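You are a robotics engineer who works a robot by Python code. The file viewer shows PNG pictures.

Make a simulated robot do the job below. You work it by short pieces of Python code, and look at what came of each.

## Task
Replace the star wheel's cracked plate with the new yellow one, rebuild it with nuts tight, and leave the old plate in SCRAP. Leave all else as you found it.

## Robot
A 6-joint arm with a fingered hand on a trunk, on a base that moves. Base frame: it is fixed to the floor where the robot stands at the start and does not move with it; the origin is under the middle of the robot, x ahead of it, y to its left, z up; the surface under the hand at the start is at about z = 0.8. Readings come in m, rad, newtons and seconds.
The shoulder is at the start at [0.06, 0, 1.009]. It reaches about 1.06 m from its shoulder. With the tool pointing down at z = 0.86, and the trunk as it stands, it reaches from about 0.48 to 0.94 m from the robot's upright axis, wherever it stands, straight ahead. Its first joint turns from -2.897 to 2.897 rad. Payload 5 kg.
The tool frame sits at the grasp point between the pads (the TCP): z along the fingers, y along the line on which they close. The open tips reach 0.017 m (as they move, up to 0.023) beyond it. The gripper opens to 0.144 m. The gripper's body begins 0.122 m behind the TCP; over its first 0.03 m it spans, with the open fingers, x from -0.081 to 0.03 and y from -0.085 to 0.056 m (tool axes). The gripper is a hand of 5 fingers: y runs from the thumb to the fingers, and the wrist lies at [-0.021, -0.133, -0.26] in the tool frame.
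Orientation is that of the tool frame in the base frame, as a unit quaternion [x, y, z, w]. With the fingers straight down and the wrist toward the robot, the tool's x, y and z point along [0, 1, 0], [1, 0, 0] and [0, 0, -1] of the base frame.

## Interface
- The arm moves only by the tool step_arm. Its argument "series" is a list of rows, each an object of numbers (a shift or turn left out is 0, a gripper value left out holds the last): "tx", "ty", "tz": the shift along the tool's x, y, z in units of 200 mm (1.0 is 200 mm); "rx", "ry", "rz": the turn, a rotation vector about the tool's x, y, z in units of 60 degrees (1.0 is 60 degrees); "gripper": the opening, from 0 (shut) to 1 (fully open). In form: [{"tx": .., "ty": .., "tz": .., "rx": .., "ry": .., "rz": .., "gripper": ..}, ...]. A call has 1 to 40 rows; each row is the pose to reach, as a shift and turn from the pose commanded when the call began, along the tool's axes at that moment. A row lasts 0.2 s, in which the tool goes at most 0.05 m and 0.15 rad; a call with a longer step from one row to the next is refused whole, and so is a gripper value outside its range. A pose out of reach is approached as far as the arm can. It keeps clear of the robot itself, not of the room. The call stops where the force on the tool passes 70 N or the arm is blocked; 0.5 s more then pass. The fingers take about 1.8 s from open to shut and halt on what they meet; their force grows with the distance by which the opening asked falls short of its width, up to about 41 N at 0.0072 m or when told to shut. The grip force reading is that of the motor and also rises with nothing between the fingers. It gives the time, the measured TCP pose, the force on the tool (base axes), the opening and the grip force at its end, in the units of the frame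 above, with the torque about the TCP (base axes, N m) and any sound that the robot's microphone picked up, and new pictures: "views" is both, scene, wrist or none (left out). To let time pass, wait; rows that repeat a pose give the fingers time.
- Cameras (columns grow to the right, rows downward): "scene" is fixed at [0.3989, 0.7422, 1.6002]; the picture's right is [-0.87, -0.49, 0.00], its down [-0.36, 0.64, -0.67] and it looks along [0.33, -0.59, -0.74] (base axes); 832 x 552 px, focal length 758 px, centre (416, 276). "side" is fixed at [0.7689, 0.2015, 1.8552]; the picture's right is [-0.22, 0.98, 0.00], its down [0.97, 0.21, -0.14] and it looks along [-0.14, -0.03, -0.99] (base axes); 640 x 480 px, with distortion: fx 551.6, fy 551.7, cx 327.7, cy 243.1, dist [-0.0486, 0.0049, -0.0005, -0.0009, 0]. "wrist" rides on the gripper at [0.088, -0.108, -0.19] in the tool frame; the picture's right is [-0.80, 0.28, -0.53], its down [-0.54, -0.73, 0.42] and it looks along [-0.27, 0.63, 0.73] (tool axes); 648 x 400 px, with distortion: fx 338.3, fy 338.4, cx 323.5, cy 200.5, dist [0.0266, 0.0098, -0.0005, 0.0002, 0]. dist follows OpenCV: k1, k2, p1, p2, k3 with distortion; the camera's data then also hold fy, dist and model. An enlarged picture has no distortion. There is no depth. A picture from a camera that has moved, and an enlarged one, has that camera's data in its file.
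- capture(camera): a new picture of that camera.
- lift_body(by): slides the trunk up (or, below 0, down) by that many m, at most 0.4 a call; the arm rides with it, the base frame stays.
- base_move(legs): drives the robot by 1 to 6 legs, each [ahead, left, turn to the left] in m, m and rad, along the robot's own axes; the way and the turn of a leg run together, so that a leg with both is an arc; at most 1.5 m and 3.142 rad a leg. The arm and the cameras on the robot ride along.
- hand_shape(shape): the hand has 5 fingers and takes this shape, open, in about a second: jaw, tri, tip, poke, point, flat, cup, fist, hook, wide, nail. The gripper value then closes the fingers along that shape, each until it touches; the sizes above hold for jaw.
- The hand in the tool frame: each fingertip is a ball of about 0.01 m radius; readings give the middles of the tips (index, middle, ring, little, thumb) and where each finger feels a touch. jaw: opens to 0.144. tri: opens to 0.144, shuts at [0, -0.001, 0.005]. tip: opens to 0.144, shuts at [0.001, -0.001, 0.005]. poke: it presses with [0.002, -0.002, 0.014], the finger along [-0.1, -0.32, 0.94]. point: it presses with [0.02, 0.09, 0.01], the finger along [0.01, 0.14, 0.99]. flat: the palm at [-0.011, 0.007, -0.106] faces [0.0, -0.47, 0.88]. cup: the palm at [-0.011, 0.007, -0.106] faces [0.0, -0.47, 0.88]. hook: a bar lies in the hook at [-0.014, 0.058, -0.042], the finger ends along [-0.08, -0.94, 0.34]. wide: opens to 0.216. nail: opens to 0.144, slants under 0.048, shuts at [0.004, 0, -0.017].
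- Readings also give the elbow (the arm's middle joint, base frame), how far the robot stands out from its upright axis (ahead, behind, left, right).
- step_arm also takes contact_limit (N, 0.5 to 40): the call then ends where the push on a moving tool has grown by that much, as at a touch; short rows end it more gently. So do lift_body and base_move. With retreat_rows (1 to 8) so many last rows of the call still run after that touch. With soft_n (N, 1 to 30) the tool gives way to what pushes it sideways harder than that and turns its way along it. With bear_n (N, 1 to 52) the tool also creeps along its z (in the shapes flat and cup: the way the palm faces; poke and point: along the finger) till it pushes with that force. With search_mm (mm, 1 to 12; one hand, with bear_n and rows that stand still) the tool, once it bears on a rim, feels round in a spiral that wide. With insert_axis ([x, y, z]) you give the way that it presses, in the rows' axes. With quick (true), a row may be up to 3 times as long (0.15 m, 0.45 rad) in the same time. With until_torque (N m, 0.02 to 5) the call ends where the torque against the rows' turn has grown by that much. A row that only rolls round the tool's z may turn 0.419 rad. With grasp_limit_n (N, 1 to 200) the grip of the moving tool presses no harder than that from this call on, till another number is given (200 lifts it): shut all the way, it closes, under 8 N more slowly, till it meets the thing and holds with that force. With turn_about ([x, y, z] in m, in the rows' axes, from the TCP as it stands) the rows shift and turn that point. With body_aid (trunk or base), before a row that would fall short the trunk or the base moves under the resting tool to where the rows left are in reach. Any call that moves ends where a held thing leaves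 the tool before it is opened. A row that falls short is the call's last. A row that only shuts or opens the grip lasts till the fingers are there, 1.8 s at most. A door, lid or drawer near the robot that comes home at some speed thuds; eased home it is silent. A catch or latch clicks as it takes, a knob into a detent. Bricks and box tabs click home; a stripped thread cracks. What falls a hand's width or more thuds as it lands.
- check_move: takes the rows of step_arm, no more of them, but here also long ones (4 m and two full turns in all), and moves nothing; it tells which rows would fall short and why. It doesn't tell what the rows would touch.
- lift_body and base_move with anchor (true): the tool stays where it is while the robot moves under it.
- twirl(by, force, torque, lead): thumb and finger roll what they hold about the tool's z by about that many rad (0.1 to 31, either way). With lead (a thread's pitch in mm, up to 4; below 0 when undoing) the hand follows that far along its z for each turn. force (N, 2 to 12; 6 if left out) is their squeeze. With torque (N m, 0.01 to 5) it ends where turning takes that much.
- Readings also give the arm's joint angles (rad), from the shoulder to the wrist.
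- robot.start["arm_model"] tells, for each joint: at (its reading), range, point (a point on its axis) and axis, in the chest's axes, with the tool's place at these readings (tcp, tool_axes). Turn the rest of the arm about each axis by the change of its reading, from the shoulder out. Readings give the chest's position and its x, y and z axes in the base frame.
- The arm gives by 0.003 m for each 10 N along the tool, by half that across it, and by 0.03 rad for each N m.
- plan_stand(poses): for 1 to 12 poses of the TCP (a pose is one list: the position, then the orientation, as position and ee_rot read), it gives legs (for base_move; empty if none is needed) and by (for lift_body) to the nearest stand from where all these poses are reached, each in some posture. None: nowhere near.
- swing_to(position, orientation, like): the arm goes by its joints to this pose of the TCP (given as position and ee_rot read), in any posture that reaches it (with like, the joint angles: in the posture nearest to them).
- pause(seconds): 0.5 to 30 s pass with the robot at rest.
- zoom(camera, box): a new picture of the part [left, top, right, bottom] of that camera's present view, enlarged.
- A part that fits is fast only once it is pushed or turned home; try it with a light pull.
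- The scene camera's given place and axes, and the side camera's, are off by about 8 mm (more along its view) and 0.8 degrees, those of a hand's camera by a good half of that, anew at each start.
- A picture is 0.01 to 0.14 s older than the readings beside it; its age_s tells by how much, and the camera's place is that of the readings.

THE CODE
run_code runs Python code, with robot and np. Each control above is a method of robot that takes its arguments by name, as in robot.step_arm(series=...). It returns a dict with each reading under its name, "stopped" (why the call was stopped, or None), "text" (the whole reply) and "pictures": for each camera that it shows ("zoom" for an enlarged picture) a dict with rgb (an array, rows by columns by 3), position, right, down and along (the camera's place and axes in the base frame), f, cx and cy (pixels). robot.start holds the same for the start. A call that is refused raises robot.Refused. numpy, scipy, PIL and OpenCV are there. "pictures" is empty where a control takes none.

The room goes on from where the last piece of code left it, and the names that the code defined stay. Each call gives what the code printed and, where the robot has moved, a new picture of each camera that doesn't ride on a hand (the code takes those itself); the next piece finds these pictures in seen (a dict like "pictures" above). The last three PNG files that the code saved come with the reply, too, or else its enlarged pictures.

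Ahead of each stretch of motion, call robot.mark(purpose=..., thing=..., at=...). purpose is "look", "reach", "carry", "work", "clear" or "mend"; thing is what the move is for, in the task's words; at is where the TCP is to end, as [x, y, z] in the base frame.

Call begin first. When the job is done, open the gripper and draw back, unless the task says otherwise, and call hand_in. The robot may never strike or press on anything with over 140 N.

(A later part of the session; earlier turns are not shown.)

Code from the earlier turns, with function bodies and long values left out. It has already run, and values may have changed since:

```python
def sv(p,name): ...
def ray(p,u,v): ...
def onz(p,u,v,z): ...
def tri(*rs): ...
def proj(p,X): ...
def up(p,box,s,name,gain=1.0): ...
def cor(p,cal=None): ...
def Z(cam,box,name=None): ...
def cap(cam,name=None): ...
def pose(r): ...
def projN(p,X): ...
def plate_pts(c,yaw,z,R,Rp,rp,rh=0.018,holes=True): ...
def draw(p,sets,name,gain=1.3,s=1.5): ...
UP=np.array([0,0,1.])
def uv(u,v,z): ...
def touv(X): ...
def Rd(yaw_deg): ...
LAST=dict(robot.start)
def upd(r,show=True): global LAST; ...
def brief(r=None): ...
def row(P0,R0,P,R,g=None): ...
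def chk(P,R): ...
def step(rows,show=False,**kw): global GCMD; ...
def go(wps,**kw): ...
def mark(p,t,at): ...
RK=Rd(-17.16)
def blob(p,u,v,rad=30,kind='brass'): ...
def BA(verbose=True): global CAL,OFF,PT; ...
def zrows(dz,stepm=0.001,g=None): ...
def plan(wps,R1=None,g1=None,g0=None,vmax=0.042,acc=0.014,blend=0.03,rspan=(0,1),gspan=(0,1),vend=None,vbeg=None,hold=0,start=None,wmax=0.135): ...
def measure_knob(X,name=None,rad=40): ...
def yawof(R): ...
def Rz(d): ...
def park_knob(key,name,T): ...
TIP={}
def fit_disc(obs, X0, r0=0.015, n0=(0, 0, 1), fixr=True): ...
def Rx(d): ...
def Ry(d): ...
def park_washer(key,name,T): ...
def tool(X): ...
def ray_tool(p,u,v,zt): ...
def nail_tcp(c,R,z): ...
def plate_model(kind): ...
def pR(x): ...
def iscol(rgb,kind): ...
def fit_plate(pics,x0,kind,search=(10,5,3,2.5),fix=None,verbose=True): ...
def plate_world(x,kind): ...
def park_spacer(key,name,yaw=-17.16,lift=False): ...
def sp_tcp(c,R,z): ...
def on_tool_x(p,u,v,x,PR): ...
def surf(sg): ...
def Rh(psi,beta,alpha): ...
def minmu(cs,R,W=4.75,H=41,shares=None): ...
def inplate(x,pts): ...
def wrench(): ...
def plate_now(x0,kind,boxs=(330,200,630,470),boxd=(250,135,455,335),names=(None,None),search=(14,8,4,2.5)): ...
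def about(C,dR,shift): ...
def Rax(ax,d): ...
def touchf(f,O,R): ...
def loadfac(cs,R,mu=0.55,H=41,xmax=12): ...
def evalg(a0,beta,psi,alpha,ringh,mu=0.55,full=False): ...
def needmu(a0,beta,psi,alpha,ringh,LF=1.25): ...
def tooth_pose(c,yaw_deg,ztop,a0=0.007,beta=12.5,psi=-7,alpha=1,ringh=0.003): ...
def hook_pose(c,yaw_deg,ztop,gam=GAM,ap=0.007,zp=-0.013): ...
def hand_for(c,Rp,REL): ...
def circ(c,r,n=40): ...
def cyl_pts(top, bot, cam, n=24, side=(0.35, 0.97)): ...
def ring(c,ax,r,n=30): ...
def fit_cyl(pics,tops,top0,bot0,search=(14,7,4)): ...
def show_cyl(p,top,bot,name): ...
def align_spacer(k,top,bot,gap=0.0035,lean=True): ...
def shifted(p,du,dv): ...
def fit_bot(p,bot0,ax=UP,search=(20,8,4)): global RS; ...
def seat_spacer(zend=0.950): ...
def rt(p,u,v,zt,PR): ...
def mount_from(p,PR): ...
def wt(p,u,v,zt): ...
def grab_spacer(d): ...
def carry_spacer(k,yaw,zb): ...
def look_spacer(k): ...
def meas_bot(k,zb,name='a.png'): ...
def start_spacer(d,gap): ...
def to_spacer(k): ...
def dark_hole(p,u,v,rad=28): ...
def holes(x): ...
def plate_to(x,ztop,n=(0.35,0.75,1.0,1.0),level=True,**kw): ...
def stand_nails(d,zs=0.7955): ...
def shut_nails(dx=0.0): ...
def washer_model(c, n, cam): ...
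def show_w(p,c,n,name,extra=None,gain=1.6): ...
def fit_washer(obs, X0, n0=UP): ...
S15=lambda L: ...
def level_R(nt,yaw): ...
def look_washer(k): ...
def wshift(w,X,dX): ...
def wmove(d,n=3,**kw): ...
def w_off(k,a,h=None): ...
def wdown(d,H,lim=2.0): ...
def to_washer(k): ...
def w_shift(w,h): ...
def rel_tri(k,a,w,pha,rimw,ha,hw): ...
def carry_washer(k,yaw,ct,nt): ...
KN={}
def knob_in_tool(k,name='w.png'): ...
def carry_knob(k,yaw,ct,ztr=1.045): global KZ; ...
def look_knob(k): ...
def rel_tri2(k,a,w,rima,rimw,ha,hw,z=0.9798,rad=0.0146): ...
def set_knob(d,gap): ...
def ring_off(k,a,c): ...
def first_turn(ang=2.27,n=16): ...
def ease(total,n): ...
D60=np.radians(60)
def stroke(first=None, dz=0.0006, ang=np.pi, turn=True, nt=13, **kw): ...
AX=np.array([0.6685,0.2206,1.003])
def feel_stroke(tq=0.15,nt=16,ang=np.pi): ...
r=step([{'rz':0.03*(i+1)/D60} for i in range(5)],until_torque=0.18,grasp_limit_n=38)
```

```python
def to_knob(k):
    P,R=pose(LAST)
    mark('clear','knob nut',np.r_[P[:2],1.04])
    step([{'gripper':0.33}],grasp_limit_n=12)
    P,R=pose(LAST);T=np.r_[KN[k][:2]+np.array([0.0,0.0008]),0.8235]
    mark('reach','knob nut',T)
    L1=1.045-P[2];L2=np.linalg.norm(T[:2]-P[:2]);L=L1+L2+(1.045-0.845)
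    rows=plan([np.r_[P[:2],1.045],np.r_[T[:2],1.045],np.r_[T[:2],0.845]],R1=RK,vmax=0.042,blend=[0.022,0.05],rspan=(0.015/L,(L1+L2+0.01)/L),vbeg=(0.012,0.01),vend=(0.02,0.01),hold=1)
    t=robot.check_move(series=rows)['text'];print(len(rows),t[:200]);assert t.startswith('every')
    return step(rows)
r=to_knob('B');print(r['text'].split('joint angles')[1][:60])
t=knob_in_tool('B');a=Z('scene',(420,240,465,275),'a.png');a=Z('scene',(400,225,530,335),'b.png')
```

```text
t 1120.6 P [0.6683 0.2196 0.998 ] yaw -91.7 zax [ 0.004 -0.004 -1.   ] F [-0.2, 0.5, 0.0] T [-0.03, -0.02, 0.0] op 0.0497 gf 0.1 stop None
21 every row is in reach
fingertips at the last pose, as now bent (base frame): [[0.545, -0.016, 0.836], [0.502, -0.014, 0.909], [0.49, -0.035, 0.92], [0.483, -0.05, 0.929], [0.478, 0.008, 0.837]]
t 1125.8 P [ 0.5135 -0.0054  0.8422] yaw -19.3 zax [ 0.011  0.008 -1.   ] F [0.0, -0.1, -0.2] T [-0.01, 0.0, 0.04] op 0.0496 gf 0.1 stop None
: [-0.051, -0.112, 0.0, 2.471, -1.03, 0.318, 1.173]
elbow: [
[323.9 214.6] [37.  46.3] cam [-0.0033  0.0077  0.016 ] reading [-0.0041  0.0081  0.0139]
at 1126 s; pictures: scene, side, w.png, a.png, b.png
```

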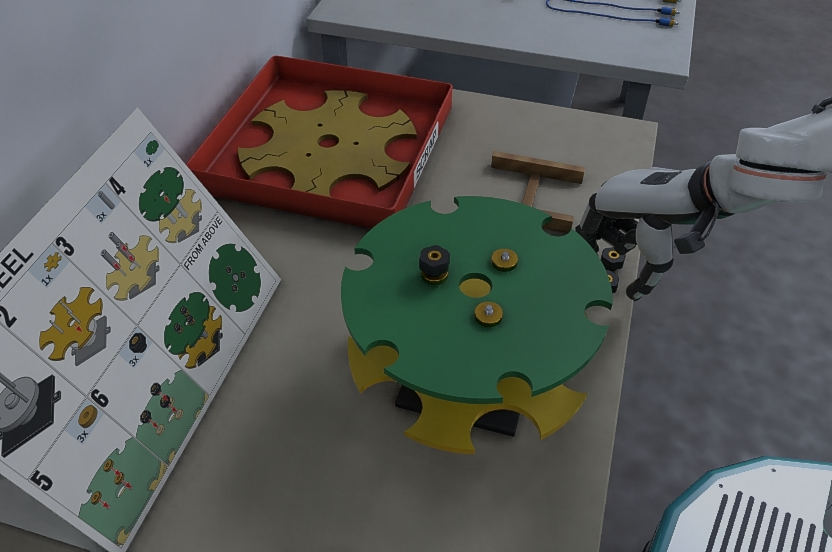

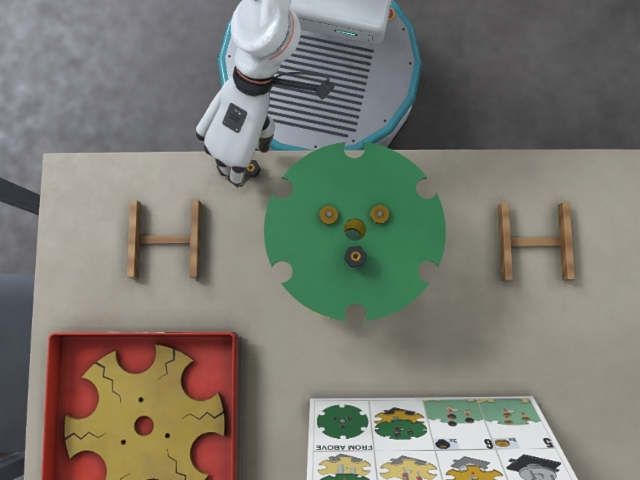

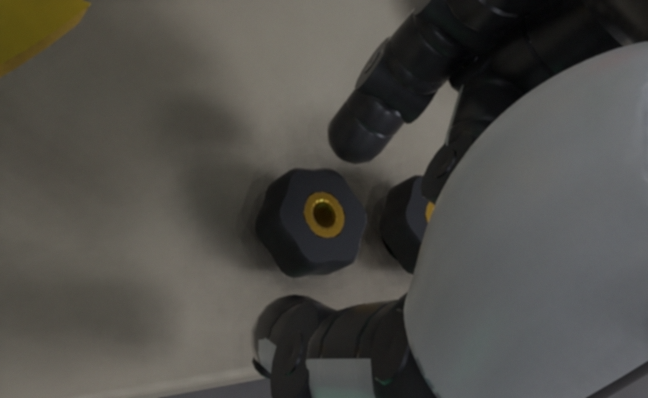

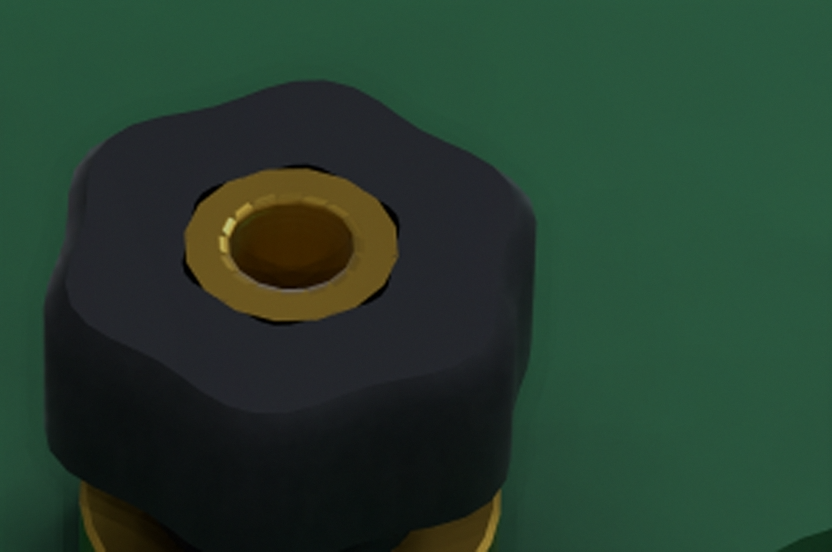

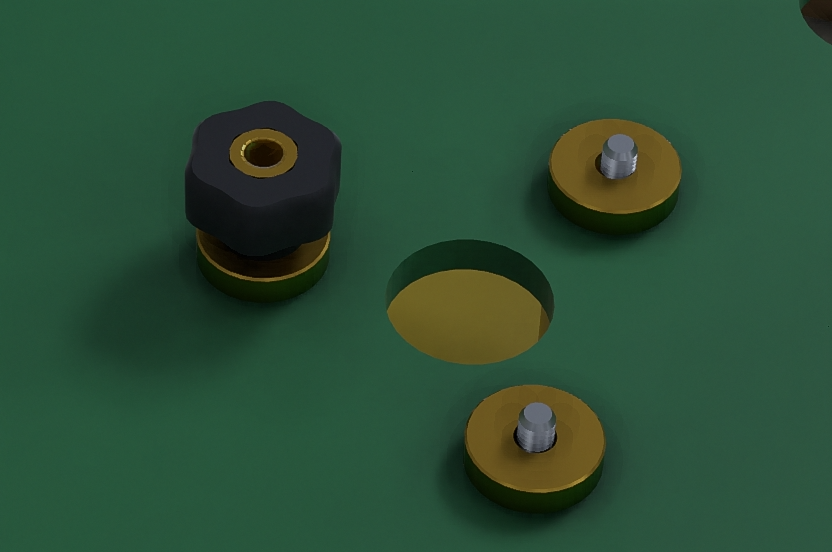

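```python
def grab_knob(k,t):
    P,R=pose(LAST);T=P+R@np.array([t[0],t[1]+0.0012,0]);T[2]=0.8232
    mark('reach','knob nut',T)
    r=go([np.r_[T[:2],max(0.838,P[2]-0.006)],T],R1=RK,vmax=0.006,acc=0.003,blend=0.005,rspan=(0,0.5),hold=1)
    t=knob_in_tool(k,'w0.png')
    if abs(t[0])>0.0025 or abs(t[1]+0.001)>0.004: return r,False
    r=step([{'gripper':0.0}]*3,grasp_limit_n=12);print(r['fingertips'][0],r['fingertips'][4],r.get('touch'))
    t=knob_in_tool(k);return r,True
r,ok=grab_knob('B',t)
```

```text
t 1127.3 P [ 0.5203 -0.01    0.822 ] yaw -17.2 zax [-0.002  0.006 -1.   ] F [-0.2, -0.3, 0.5] T [0.02, -0.03, -0.01] op 0.0496 gf 0.1 stop None
[341.1 217.6] [39.4 50.2] cam [ 0.0002 -0.0018 -0.0042] reading [-0.0018  0.0002 -0.0063]
t 1129.4 P [ 0.5207 -0.0097  0.8217] yaw -17.2 zax [ 0.001  0.006 -1.   ] F [0.1, 1.1, -0.9] T [-0.02, 0.0, -0.01] op 0.0264 gf 12.5 stop None
[0.0011, 0.0208, 0.0055] [-0.0005, -0.0266, 0.0046] [[-0.0002, 0.0133, 0.006], None, None, None, [0.0, -0.0182, 0.0031]]
[340.7 225.9] [40.7 51. ] cam [-0.0004 -0.0044 -0.0045] reading [-0.0022 -0.0001 -0.0066]
at 1129 s; pictures: scene, side, w0.png, w.png
```

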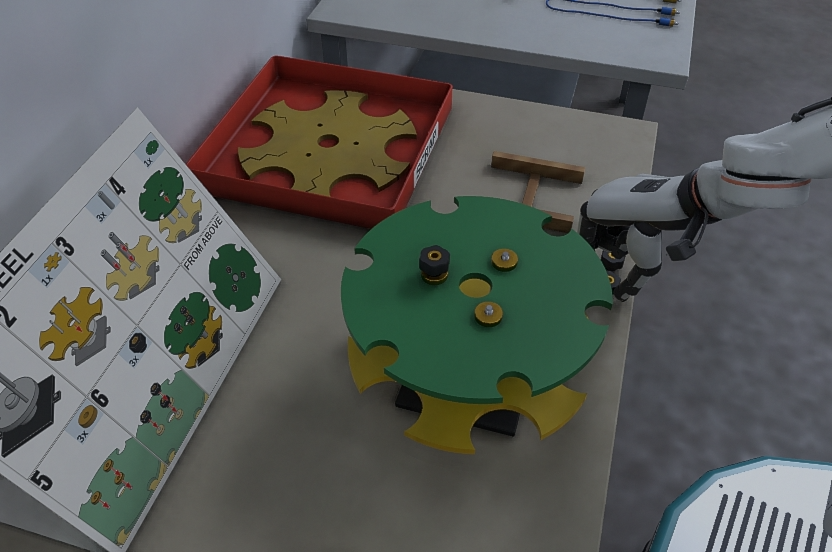

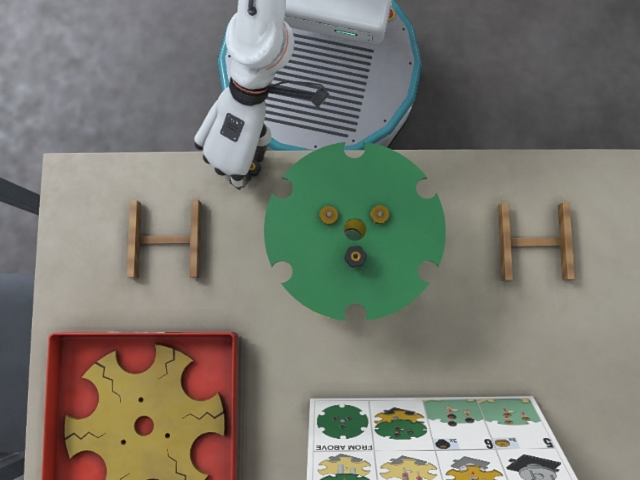

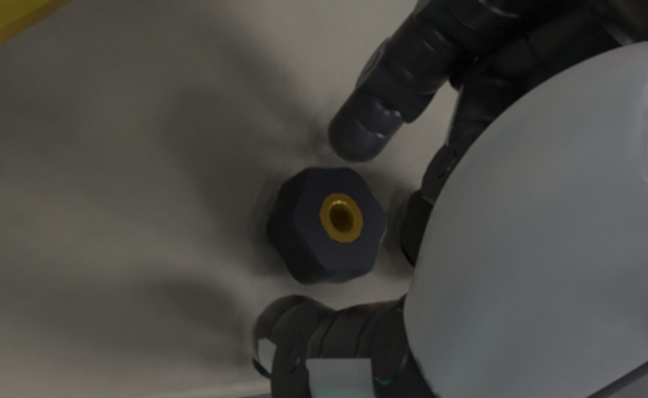

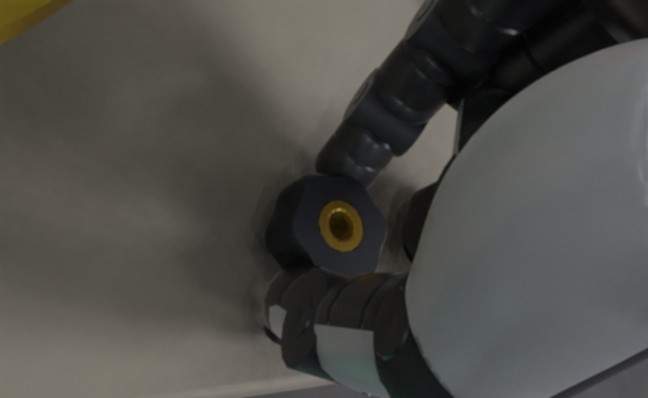

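```python
KT=np.array([-0.0002,-0.0027,-0.004])
r=carry_knob('B',42.84,KT);print(r['fingertips'][0],r['fingertips'][4],r.get('touch'));print(r['text'].split('joint angles')[1][:160])
a,w,c=look_knob('B')
```

```text
21 every row is in reach
fingertips at the last pose, as now bent (base frame): [[0.605, 0.26, 1.008], [0.595, 0.233, 1.093], [0.608, 0.213, 1.103], [0.6
t 1134.0 P [0.5919 0.2454 1.0129] yaw 42.7 zax [-0.004  0.002 -1.   ] F [1.2, 0.6, -0.1] T [0.02, -0.04, 0.02] op 0.0264 gf 11.8 stop None
[0.0003, 0.0212, 0.006] [-0.0005, -0.0266, 0.0046] [[0.0, 0.0142, 0.0064], None, None, None, [0.0, -0.0171, 0.0045]]
: [-0.298, 0.073, 0.0, 1.798, 0.194, 0.836, -0.902]
elbow: [0.1214, 0.0214, 1.3596]
joints allow a turn about the tool's z of: [2.618, -1.571]
trunk travel left
by hand [ 1.6 -0.  32.3]
at 1134 s; pictures: scene, side, a.png, w.png
```

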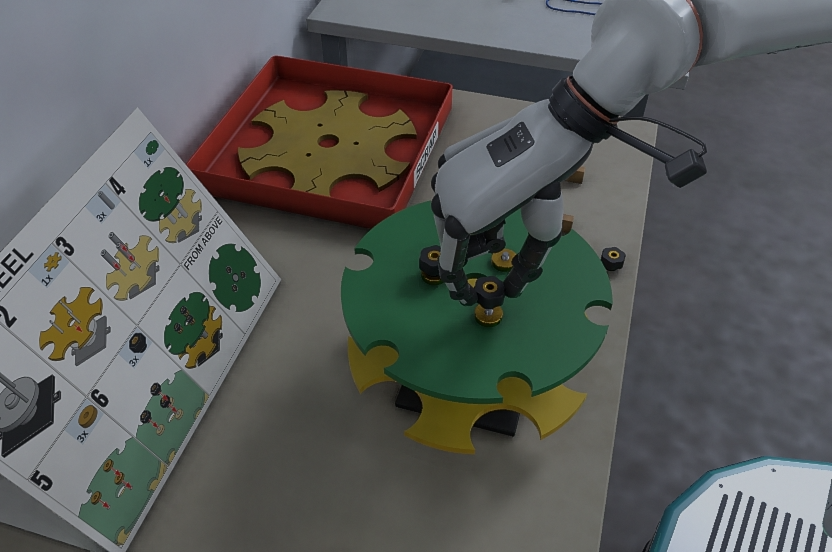

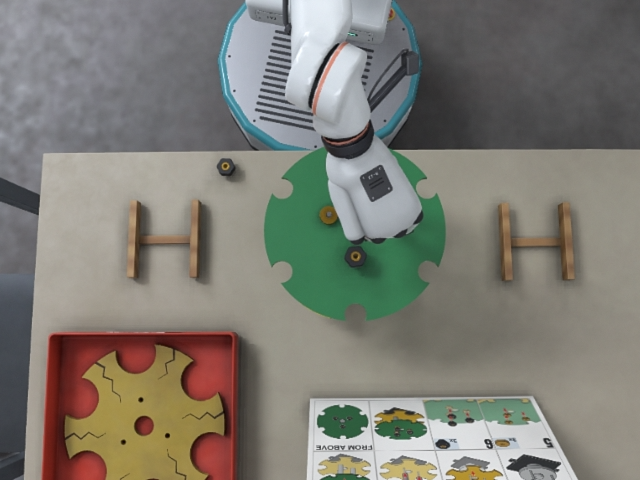

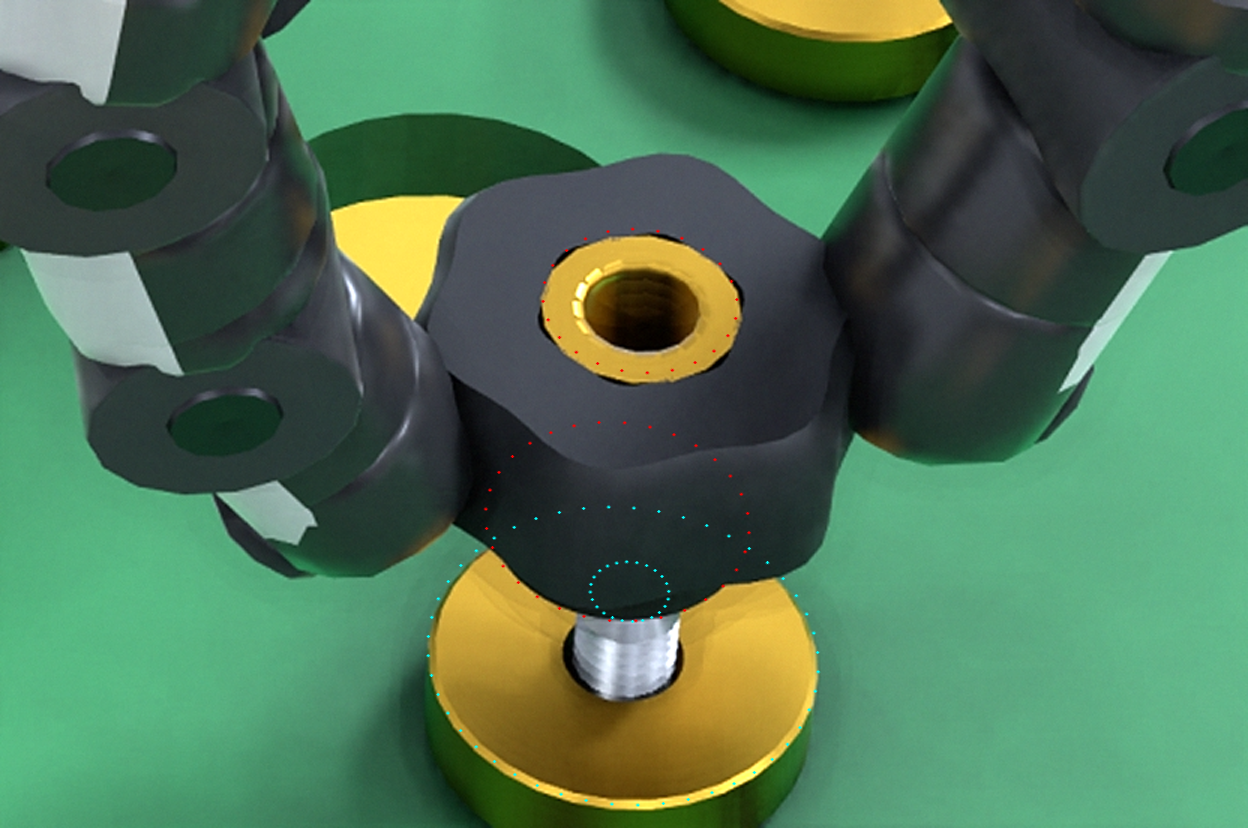

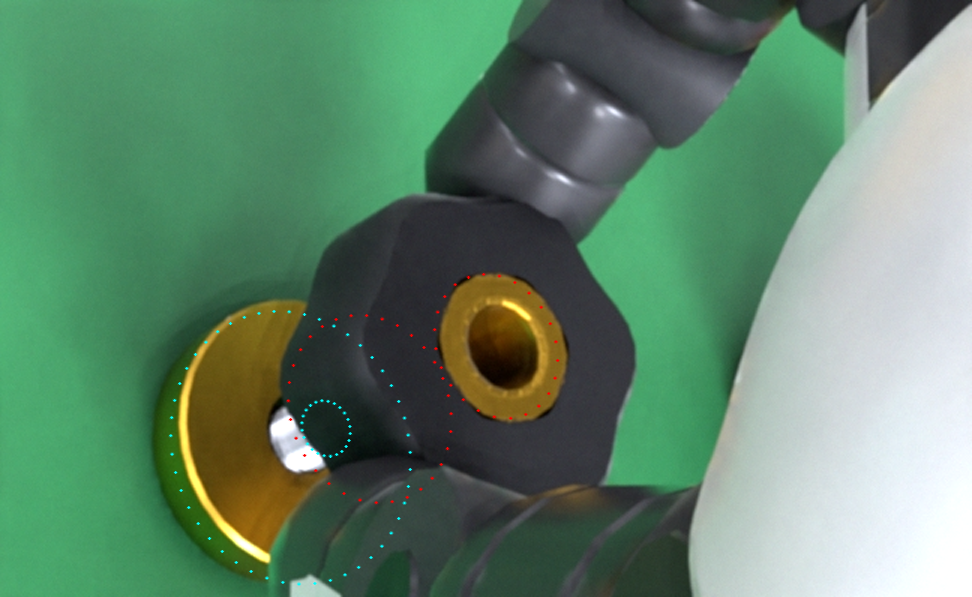

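```python
X=rel_tri2('B',a,w,[(433,660),(455,728),(525,785),(630,806),(725,788),(792,732),(813,660),(785,590),(465,575)],[(183,420),(190,372),(212,333),(248,307),(285,301),(192,475),(220,523),(262,557)],(642,309),(503.5,347))
dz=(X[2]+c[2]-0.0007)/2-TIP['B'][2]
off=onz(cor(a),*S15((642,309)),TIP['B'][2]+dz)-TIP['B'];print(off*1000)
r=set_knob(-off[:2],dz-0.025)
a,w,c=look_knob('B');ring_off('B',a,c)
```

```text
washer [-0.2  0.6 -7.4] r 0.0146 shift [ 8.1 -6. ] res [-0.17 -0.01  0.12  0.15 -0.05 -0.05  0.02  0.18] tri [ 1.7 -0.8 30.6] [0.0001 0.0001]
[ 1.45211111 -0.32551474 31.11802383]
t 1136.4 P [0.5899 0.2462 1.0054] yaw 42.7 zax [-0.004  0.002 -1.   ] F [-0.6, 0.0, 0.1] T [0.03, 0.02, 0.02] op 0.0264 gf 12.1 stop stopped in row 9: the force on the tool changed by as much as was asked; the commanded pose now lies on the row's line, as far along as the tool got
went down 0.0075 [[0.0004, 0.0139, 0.0061], None, None, None, [0.0008, -0.0168, 0.0039]]
by hand [-0.4  0.8 24.8]
ring px [637. 318.] [ 97.1 131.1]
[ 0.3 -0.8 21. ] [-0.1  0.1 22. ] [-0.4  0.9 23. ] [-1.   2.6 25. ]
at 1136 s; pictures: scene, side, a.png, w.png
```

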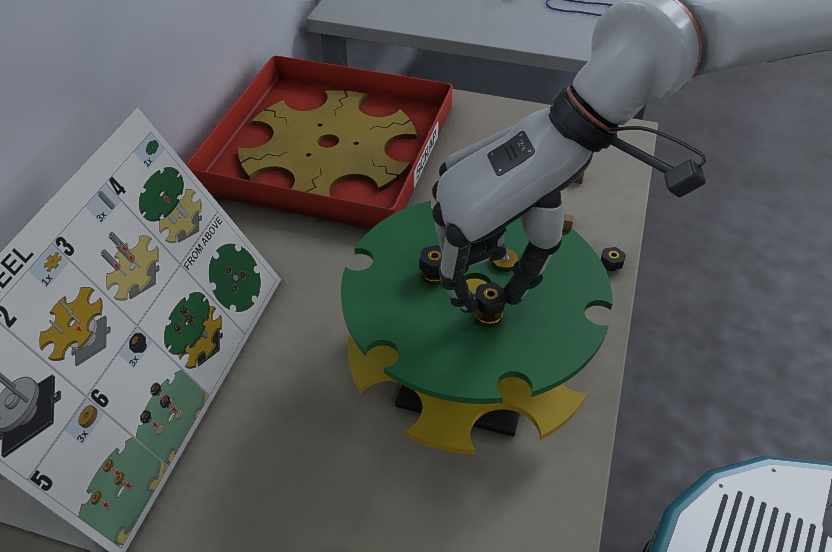

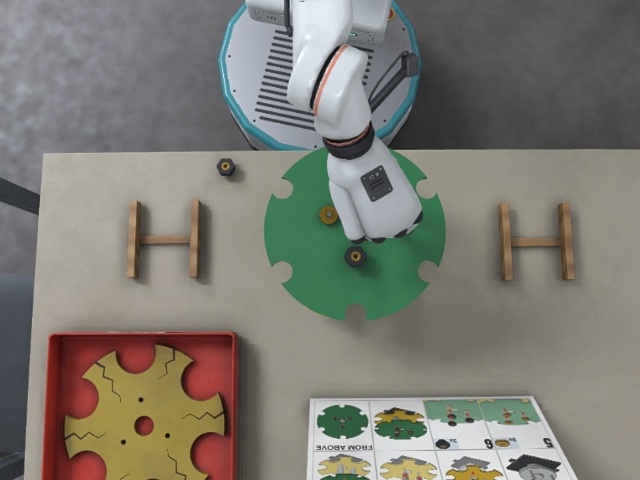

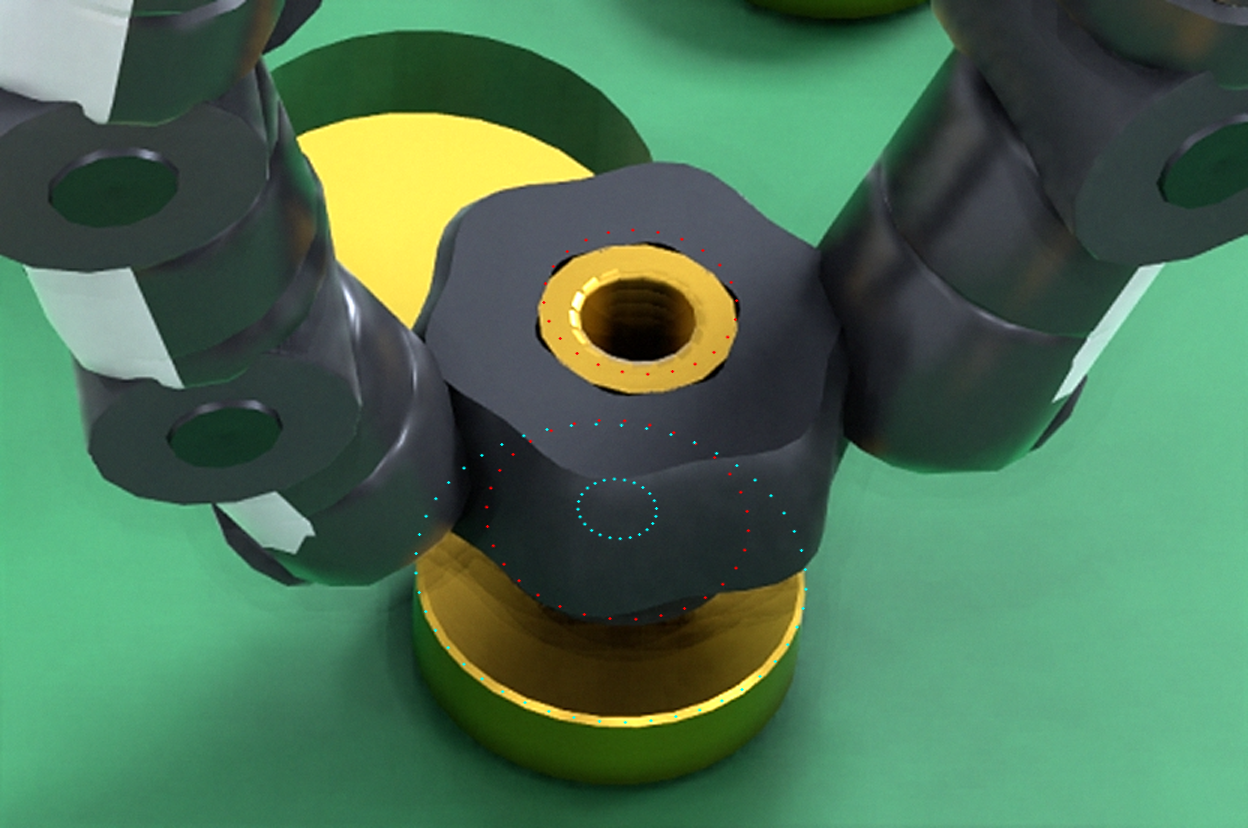

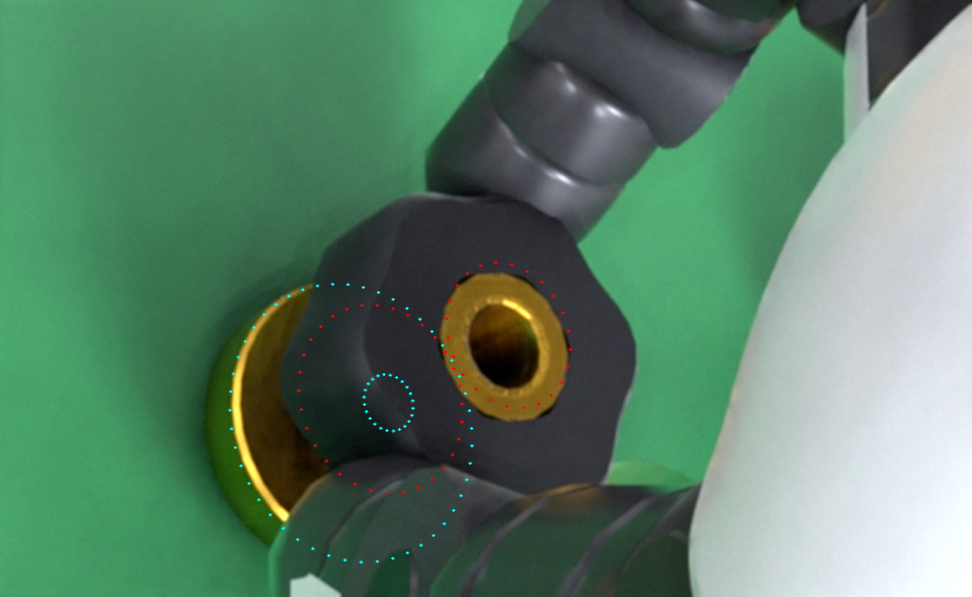

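```python
print(LAST['text'])
Z('scene',[180,180,420,340],'a.png')
```

```text
clock: 1136.4
position: [0.5899, 0.2462, 1.0054]
ee_rot: [0.401, 0.916, 0.0, -0.002]
ft_force: [-0.6, 0.0, 0.1]
wrist_torque: [0.03, 0.02, 0.02]
opening: 0.0264
grip_force: 12.1
shape: tip
fingertips: [[0.0003, 0.0212, 0.006], [-0.0122, -0.0026, -0.0841], [-0.0347, -0.0059, -0.0934], [-0.0516, -0.0085, -0.1004], [-0.0005, -0.0266, 0.0046]]
touch: [[0.0004, 0.0139, 0.0061], -, -, -, [0.0008, -0.0168, 0.0039]]
joint angles: [-0.302, 0.075, 0.0, 1.819, 0.208, 0.812, -0.904]
elbow: [0.1235, 0.0196, 1.3614]
joints allow a turn about the tool's z of: [2.618, -1.571]
trunk travel left (down, up): [-0.418, 0.172]
robot x, y, heading: [-0.0038, 0.0039, 0.002]
stands out: [0.674, 0.319, 0.319, 0.319]
chest position: [0.0021, 0.0011, 1.0092]
chest axes: [[1.0, -0.0001, -0.0008], [0.0001, 1.0, -0.0008], [0.0008, 0.0008, 1.0]]
stopped in row 9: the force on the tool changed by as much as was asked; the commanded pose now lies on the row's line, as far along as the tool got
at 1136 s; pictures: a.png
```

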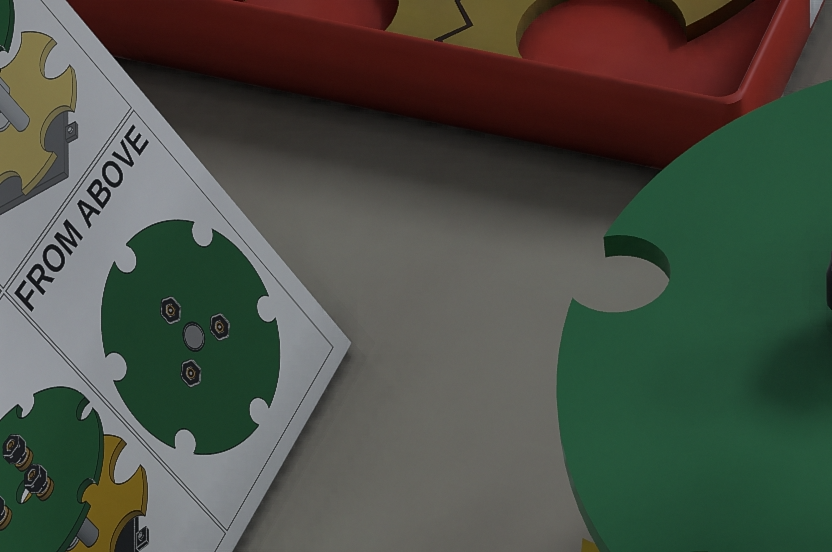

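```python
s=proj(cor(cap('scene')),TIP['B']);print(s)
BOXB=(s[0]-54,s[1]-40,s[0]+54,s[1]+32)
Z('scene',BOXB,'b0.png')
r=first_turn()
print(r['text'])
Z('scene',BOXB,'a.png')
```

```text
[489.15249612 307.31653966]
t 1140.0 P [0.5899 0.2423 1.0031] yaw -87.5 zax [ 0.004 -0.002 -1.   ] F [2.3, 4.1, 3.1] T [0.07, 0.0, -0.01] op 0.0266 gf 11.8 stop None
clock: 1140.0
position: [0.5899, 0.2423, 1.0031]
ee_rot: [1.0, 0.022, 0.002, 0.001]
ft_force: [2.3, 4.1, 3.1]
wrist_torque: [0.07, 0.0, -0.01]
opening: 0.0266
grip_force: 11.8
shape: tip
fingertips: [[0.0005, 0.0188, 0.0055], [-0.012, -0.0045, -0.0839], [-0.0347, -0.0059, -0.0934], [-0.0516, -0.0085, -0.1004], [-0.0003, -0.0269, 0.004]]
touch: [[0.0004, 0.0129, 0.0051], -, -, -, [-0.0006, -0.0191, 0.004]]
joint angles: [-0.641, 0.527, 0.0, 1.21, -1.319, 2.21, 1.379]
elbow: [0.2304, 0.1264, 1.2957]
joints allow a turn about the tool's z of: [0.349, -3.84]
trunk travel left (down, up): [-0.418, 0.172]
robot x, y, heading: [-0.0038, 0.0039, 0.002]
stands out: [0.687, 0.319, 0.432, 0.319]
chest position: [0.0017, 0.0024, 1.0097]
chest axes: [[1.0, 0.0, -0.0012], [0.0, 1.0, -0.0017], [0.0012, 0.0017, 1.0]]
at 1140 s; pictures: scene, side, b0.png, a.png
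```

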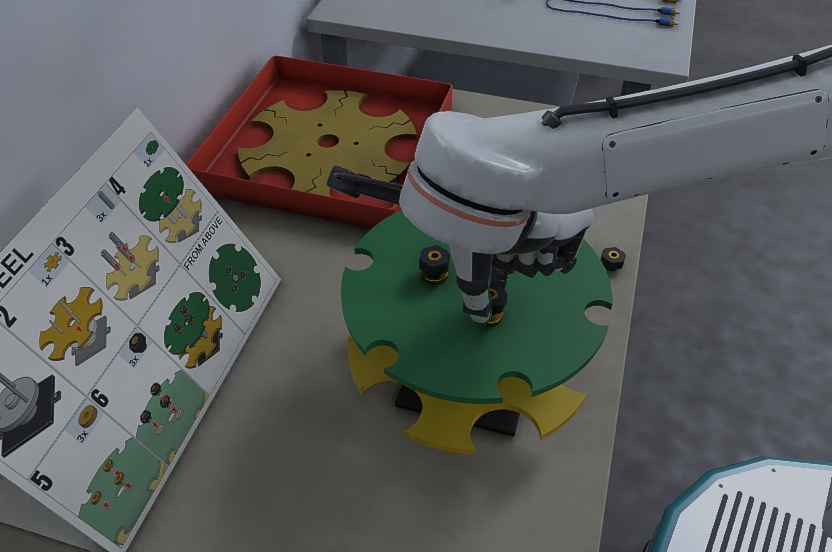

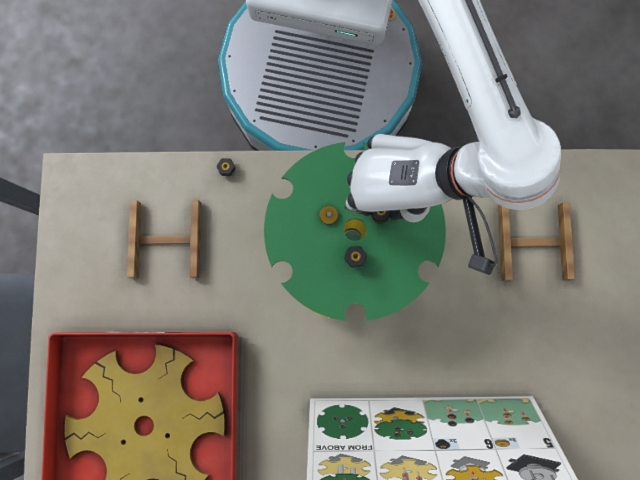

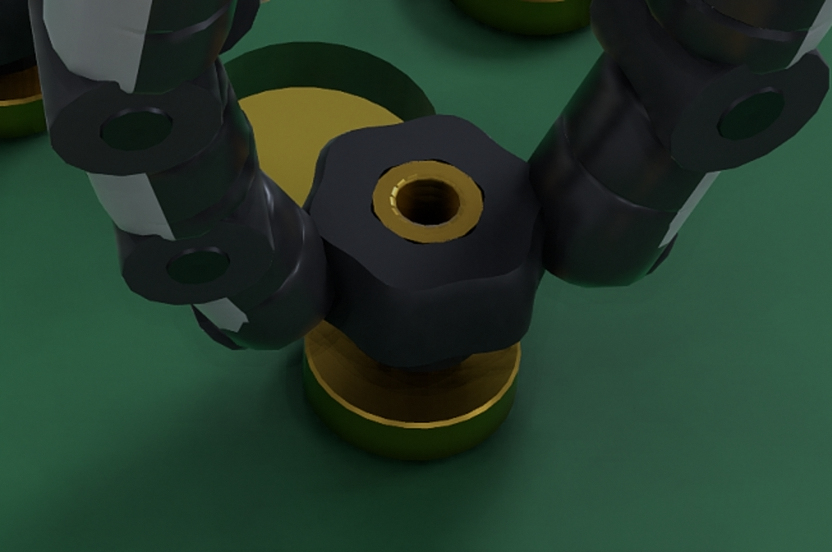

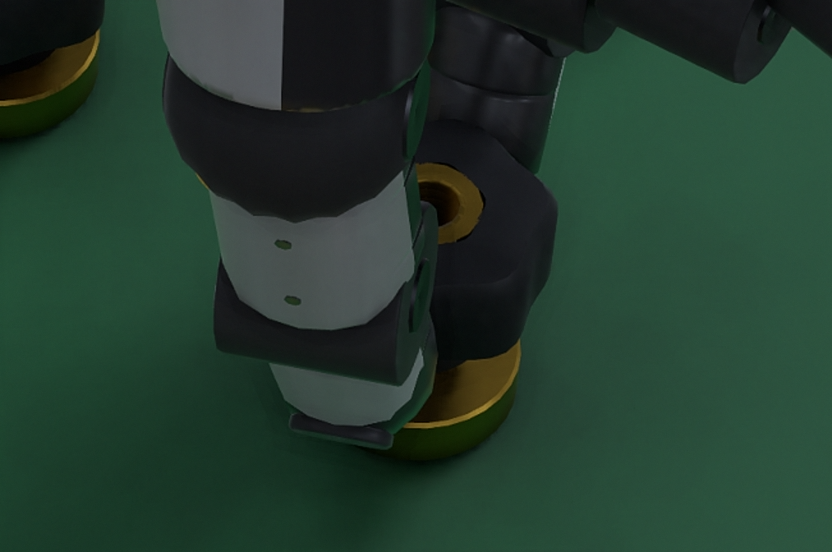

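```python
AX=np.array([0.5893,0.2450,1.003]); mark('work','knob nut',AX-UP*0.004)
r=stroke(first=AX,grasp_limit_n=12)
print(r['fingertips'][0],r['fingertips'][4],r['touch'])
Z('scene',BOXB,'a.png');Z('wrist',(255,225,395,312),'w.png')
```

```text
t 1150.3 P [0.5883 0.2445 1.0012] yaw -87.4 zax [-0.004 -0.01  -1.   ] F [4.2, -0.1, -0.9] T [-0.01, -0.03, 0.03] op 0.0268 gf 11.6 stop None
[-0.0003, 0.0223, 0.0059] [0.0008, -0.0248, 0.004] [[0.0, 0.0147, 0.0056], None, None, None, [0.002, -0.0166, 0.0036]]
at 1150 s; pictures: scene, side, a.png, w.png
```

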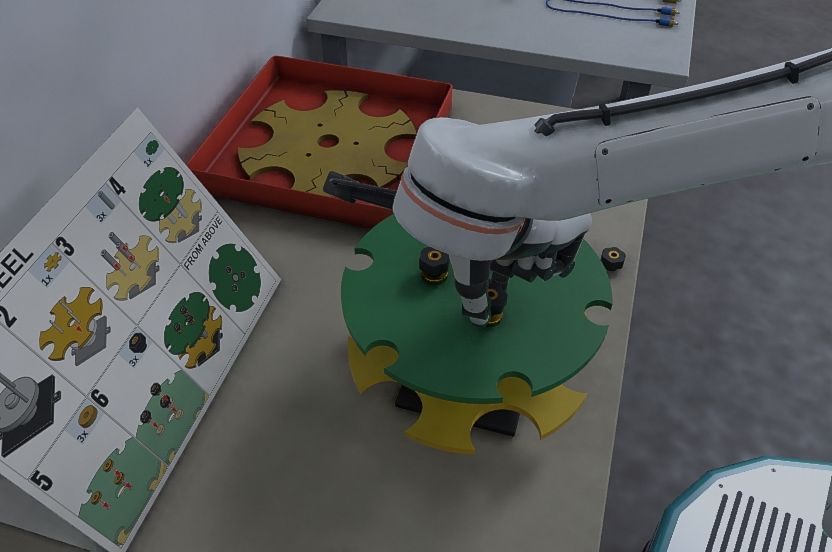

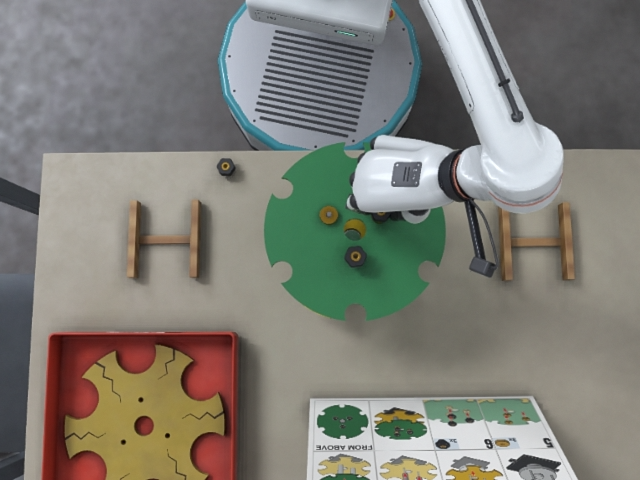

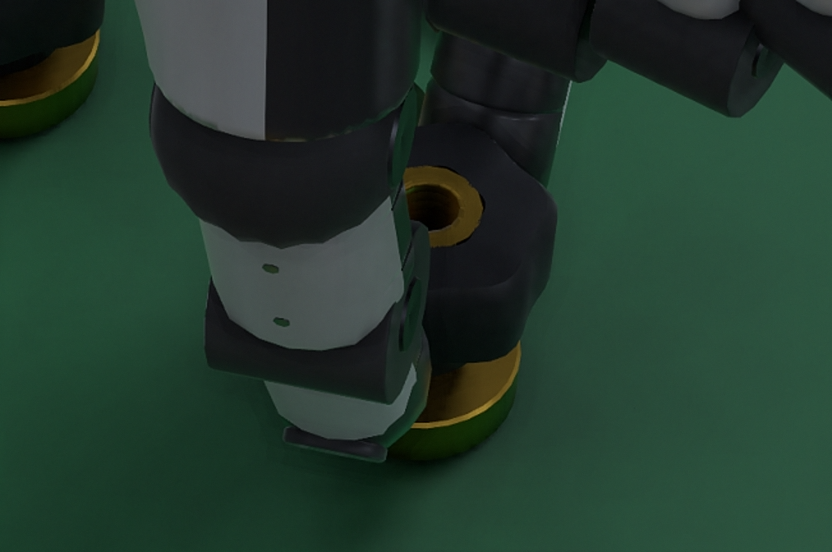

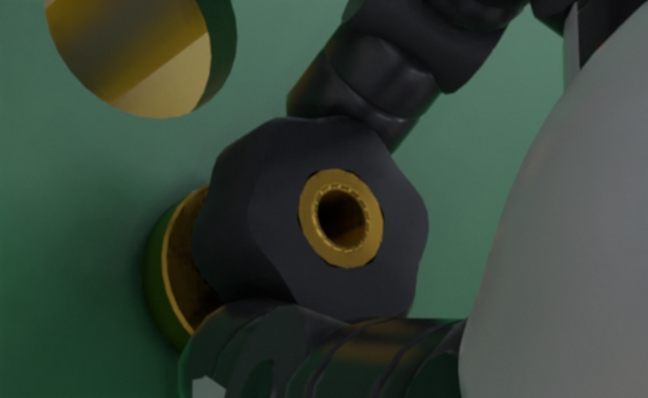

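```python
P,R=pose(LAST)
for i in range(5):
    r=stroke(first=(P+np.array([0.0009,0.0,-0.0002])) if i==0 else None)
    if r['stopped'] or abs(r['wrist_torque'][2])>0.15 or np.linalg.norm(r['ft_force'])>12: break
print(r['fingertips'][0],r['fingertips'][4],r['touch'])
Z('scene',BOXB,'a.png');Z('wrist',(255,225,395,312),'w.png')
```

```text
t 1159.9 P [0.5884 0.2441 1.0014] yaw -87.4 zax [ 0.008 -0.002 -1.   ] F [1.7, 3.6, 0.2] T [0.05, 0.0, 0.03] op 0.0253 gf 11.1 stop None
t 1169.8 P [0.588  0.2447 1.0013] yaw -87.5 zax [ 0.002 -0.002 -1.   ] F [1.7, 3.8, -0.2] T [0.03, -0.01, 0.03] op 0.0266 gf 12.1 stop None
t 1179.4 P [0.5889 0.2434 0.9995] yaw -87.6 zax [ 0.006 -0.006 -1.   ] F [1.6, 3.3, 0.3] T [0.02, -0.02, 0.1] op 0.0288 gf 12.4 stop None
t 1189.1 P [0.5895 0.2433 0.9999] yaw -87.7 zax [ 0.004  0.    -1.   ] F [3.5, 0.1, -0.2] T [-0.03, -0.02, 0.05] op 0.0271 gf 11.6 stop None
t 1198.8 P [0.5893 0.2437 0.9999] yaw -87.7 zax [ 0.    -0.002 -1.   ] F [2.7, 2.6, -1.0] T [0.02, -0.03, 0.05] op 0.0256 gf 11.9 stop None
[0.0004, 0.0217, 0.0058] [0.0, -0.0253, 0.0039] [[-0.0005, 0.015, 0.0058], None, None, None, [0.0005, -0.0161, 0.0038]]
at 1199 s; pictures: scene, side, a.png, w.png
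```

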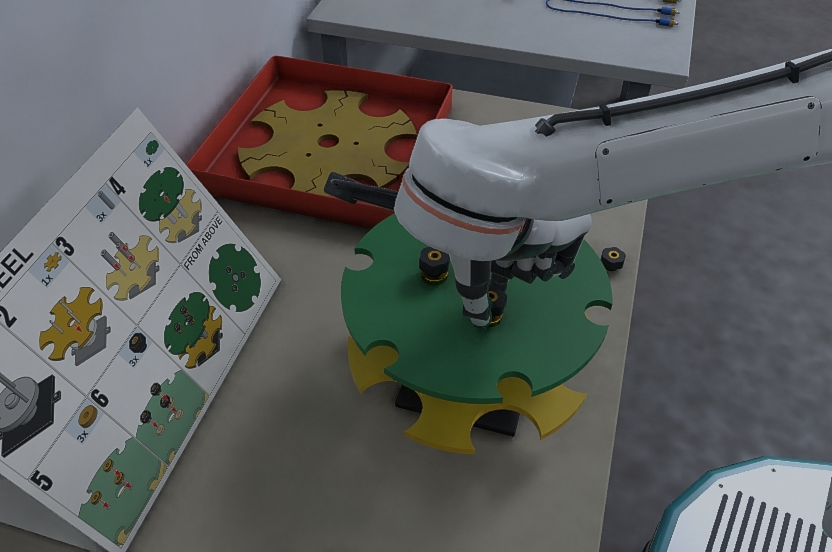

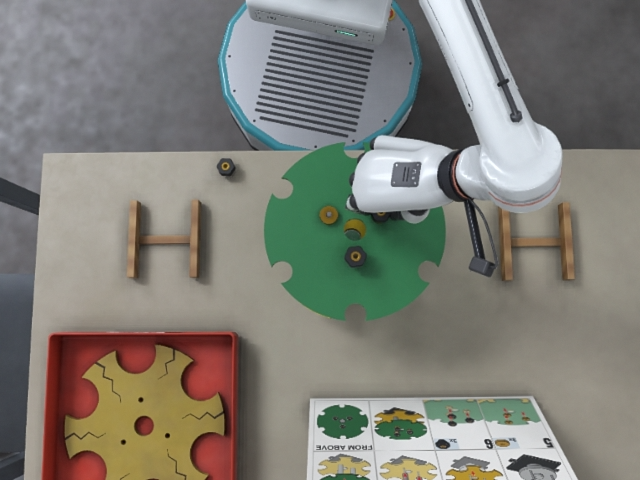

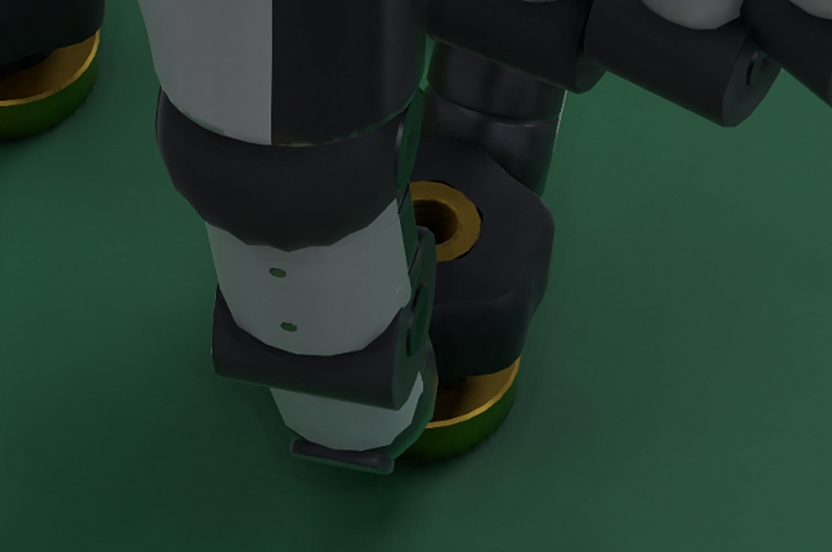

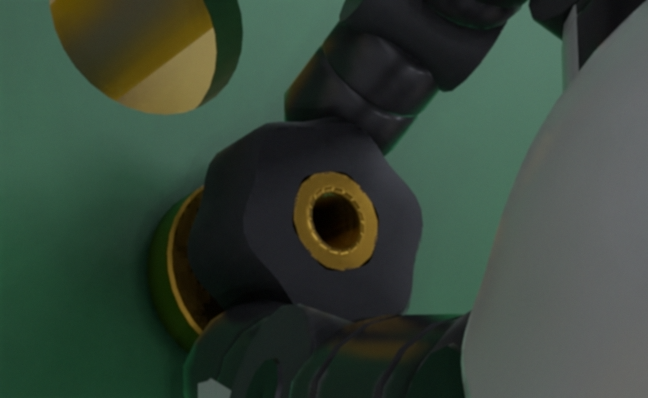

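```python
for i in range(2):
    r=feel_stroke()
    if r['stopped']: break
print(r['text'])
Z('scene',BOXB,'a.png');Z('wrist',(255,225,395,312),'w.png')
```

```text
t 1206.0 P [0.5883 0.2445 0.9983] yaw 92.6 zax [-0.     0.002 -1.   ] F [1.2, 3.1, 0.8] T [0.03, -0.04, -0.01] op 0.027 gf 12.0 stop None
t 1209.8 P [0.5883 0.2448 0.9987] yaw -87.8 zax [ 0.002 -0.008 -1.   ] F [2.0, 3.5, 0.0] T [0.03, 0.02, 0.01] op 0.0264 gf 11.7 stop None
   turned 180 deg
t 1216.8 P [0.5872 0.2449 0.9986] yaw 92.9 zax [-0.004 -0.    -1.   ] F [-0.3, 2.6, -1.3] T [0.0, 0.01, 0.05] op 0.0273 gf 12.3 stop None
t 1220.5 P [0.5899 0.2431 0.9993] yaw -69.7 zax [ 0.014  0.002 -1.   ] F [1.5, 0.8, -0.7] T [0.0, -0.06, 0.27] op 0.0269 gf 11.9 stop stopped in row 15: the torque grew by the amount asked; the commanded pose is now the measured one
   turned 163 deg
clock: 1220.5
position: [0.5899, 0.2431, 0.9993]
ee_rot: [0.984, 0.176, 0.007, 0.0]
ft_force: [1.5, 0.8, -0.7]
wrist_torque: [0.0, -0.06, 0.27]
opening: 0.0269
grip_force: 11.9
shape: tip
fingertips: [[0.0016, 0.0223, 0.0062], [-0.0118, -0.0028, -0.0845], [-0.0355, -0.0073, -0.0933], [-0.0527, -0.0085, -0.1008], [-0.0037, -0.0256, 0.0039]]
touch: [[-0.0007, 0.0154, 0.0049], -, -, -, [0.0, -0.019, 0.0038]]
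joint angles: [-0.663, 0.403, 0.0, 1.407, -1.218, 1.885, 1.367]
elbow: [0.1956, 0.1073, 1.3173]
joints allow a turn about the tool's z of: [0.698, -3.665]
trunk travel left (down, up): [-0.418, 0.172]
robot x, y, heading: [-0.0039, 0.0038, 0.002]
stands out: [0.644, 0.319, 0.421, 0.319]
chest position: [0.0011, 0.001, 1.0081]
chest axes: [[1.0, 0.0, -0.0012], [0.0, 1.0, -0.0014], [0.0012, 0.0014, 1.0]]
stopped in row 15: the torque grew by the amount asked; the commanded pose is now the measured one
at 1220 s; pictures: scene, side, a.png, w.png
```

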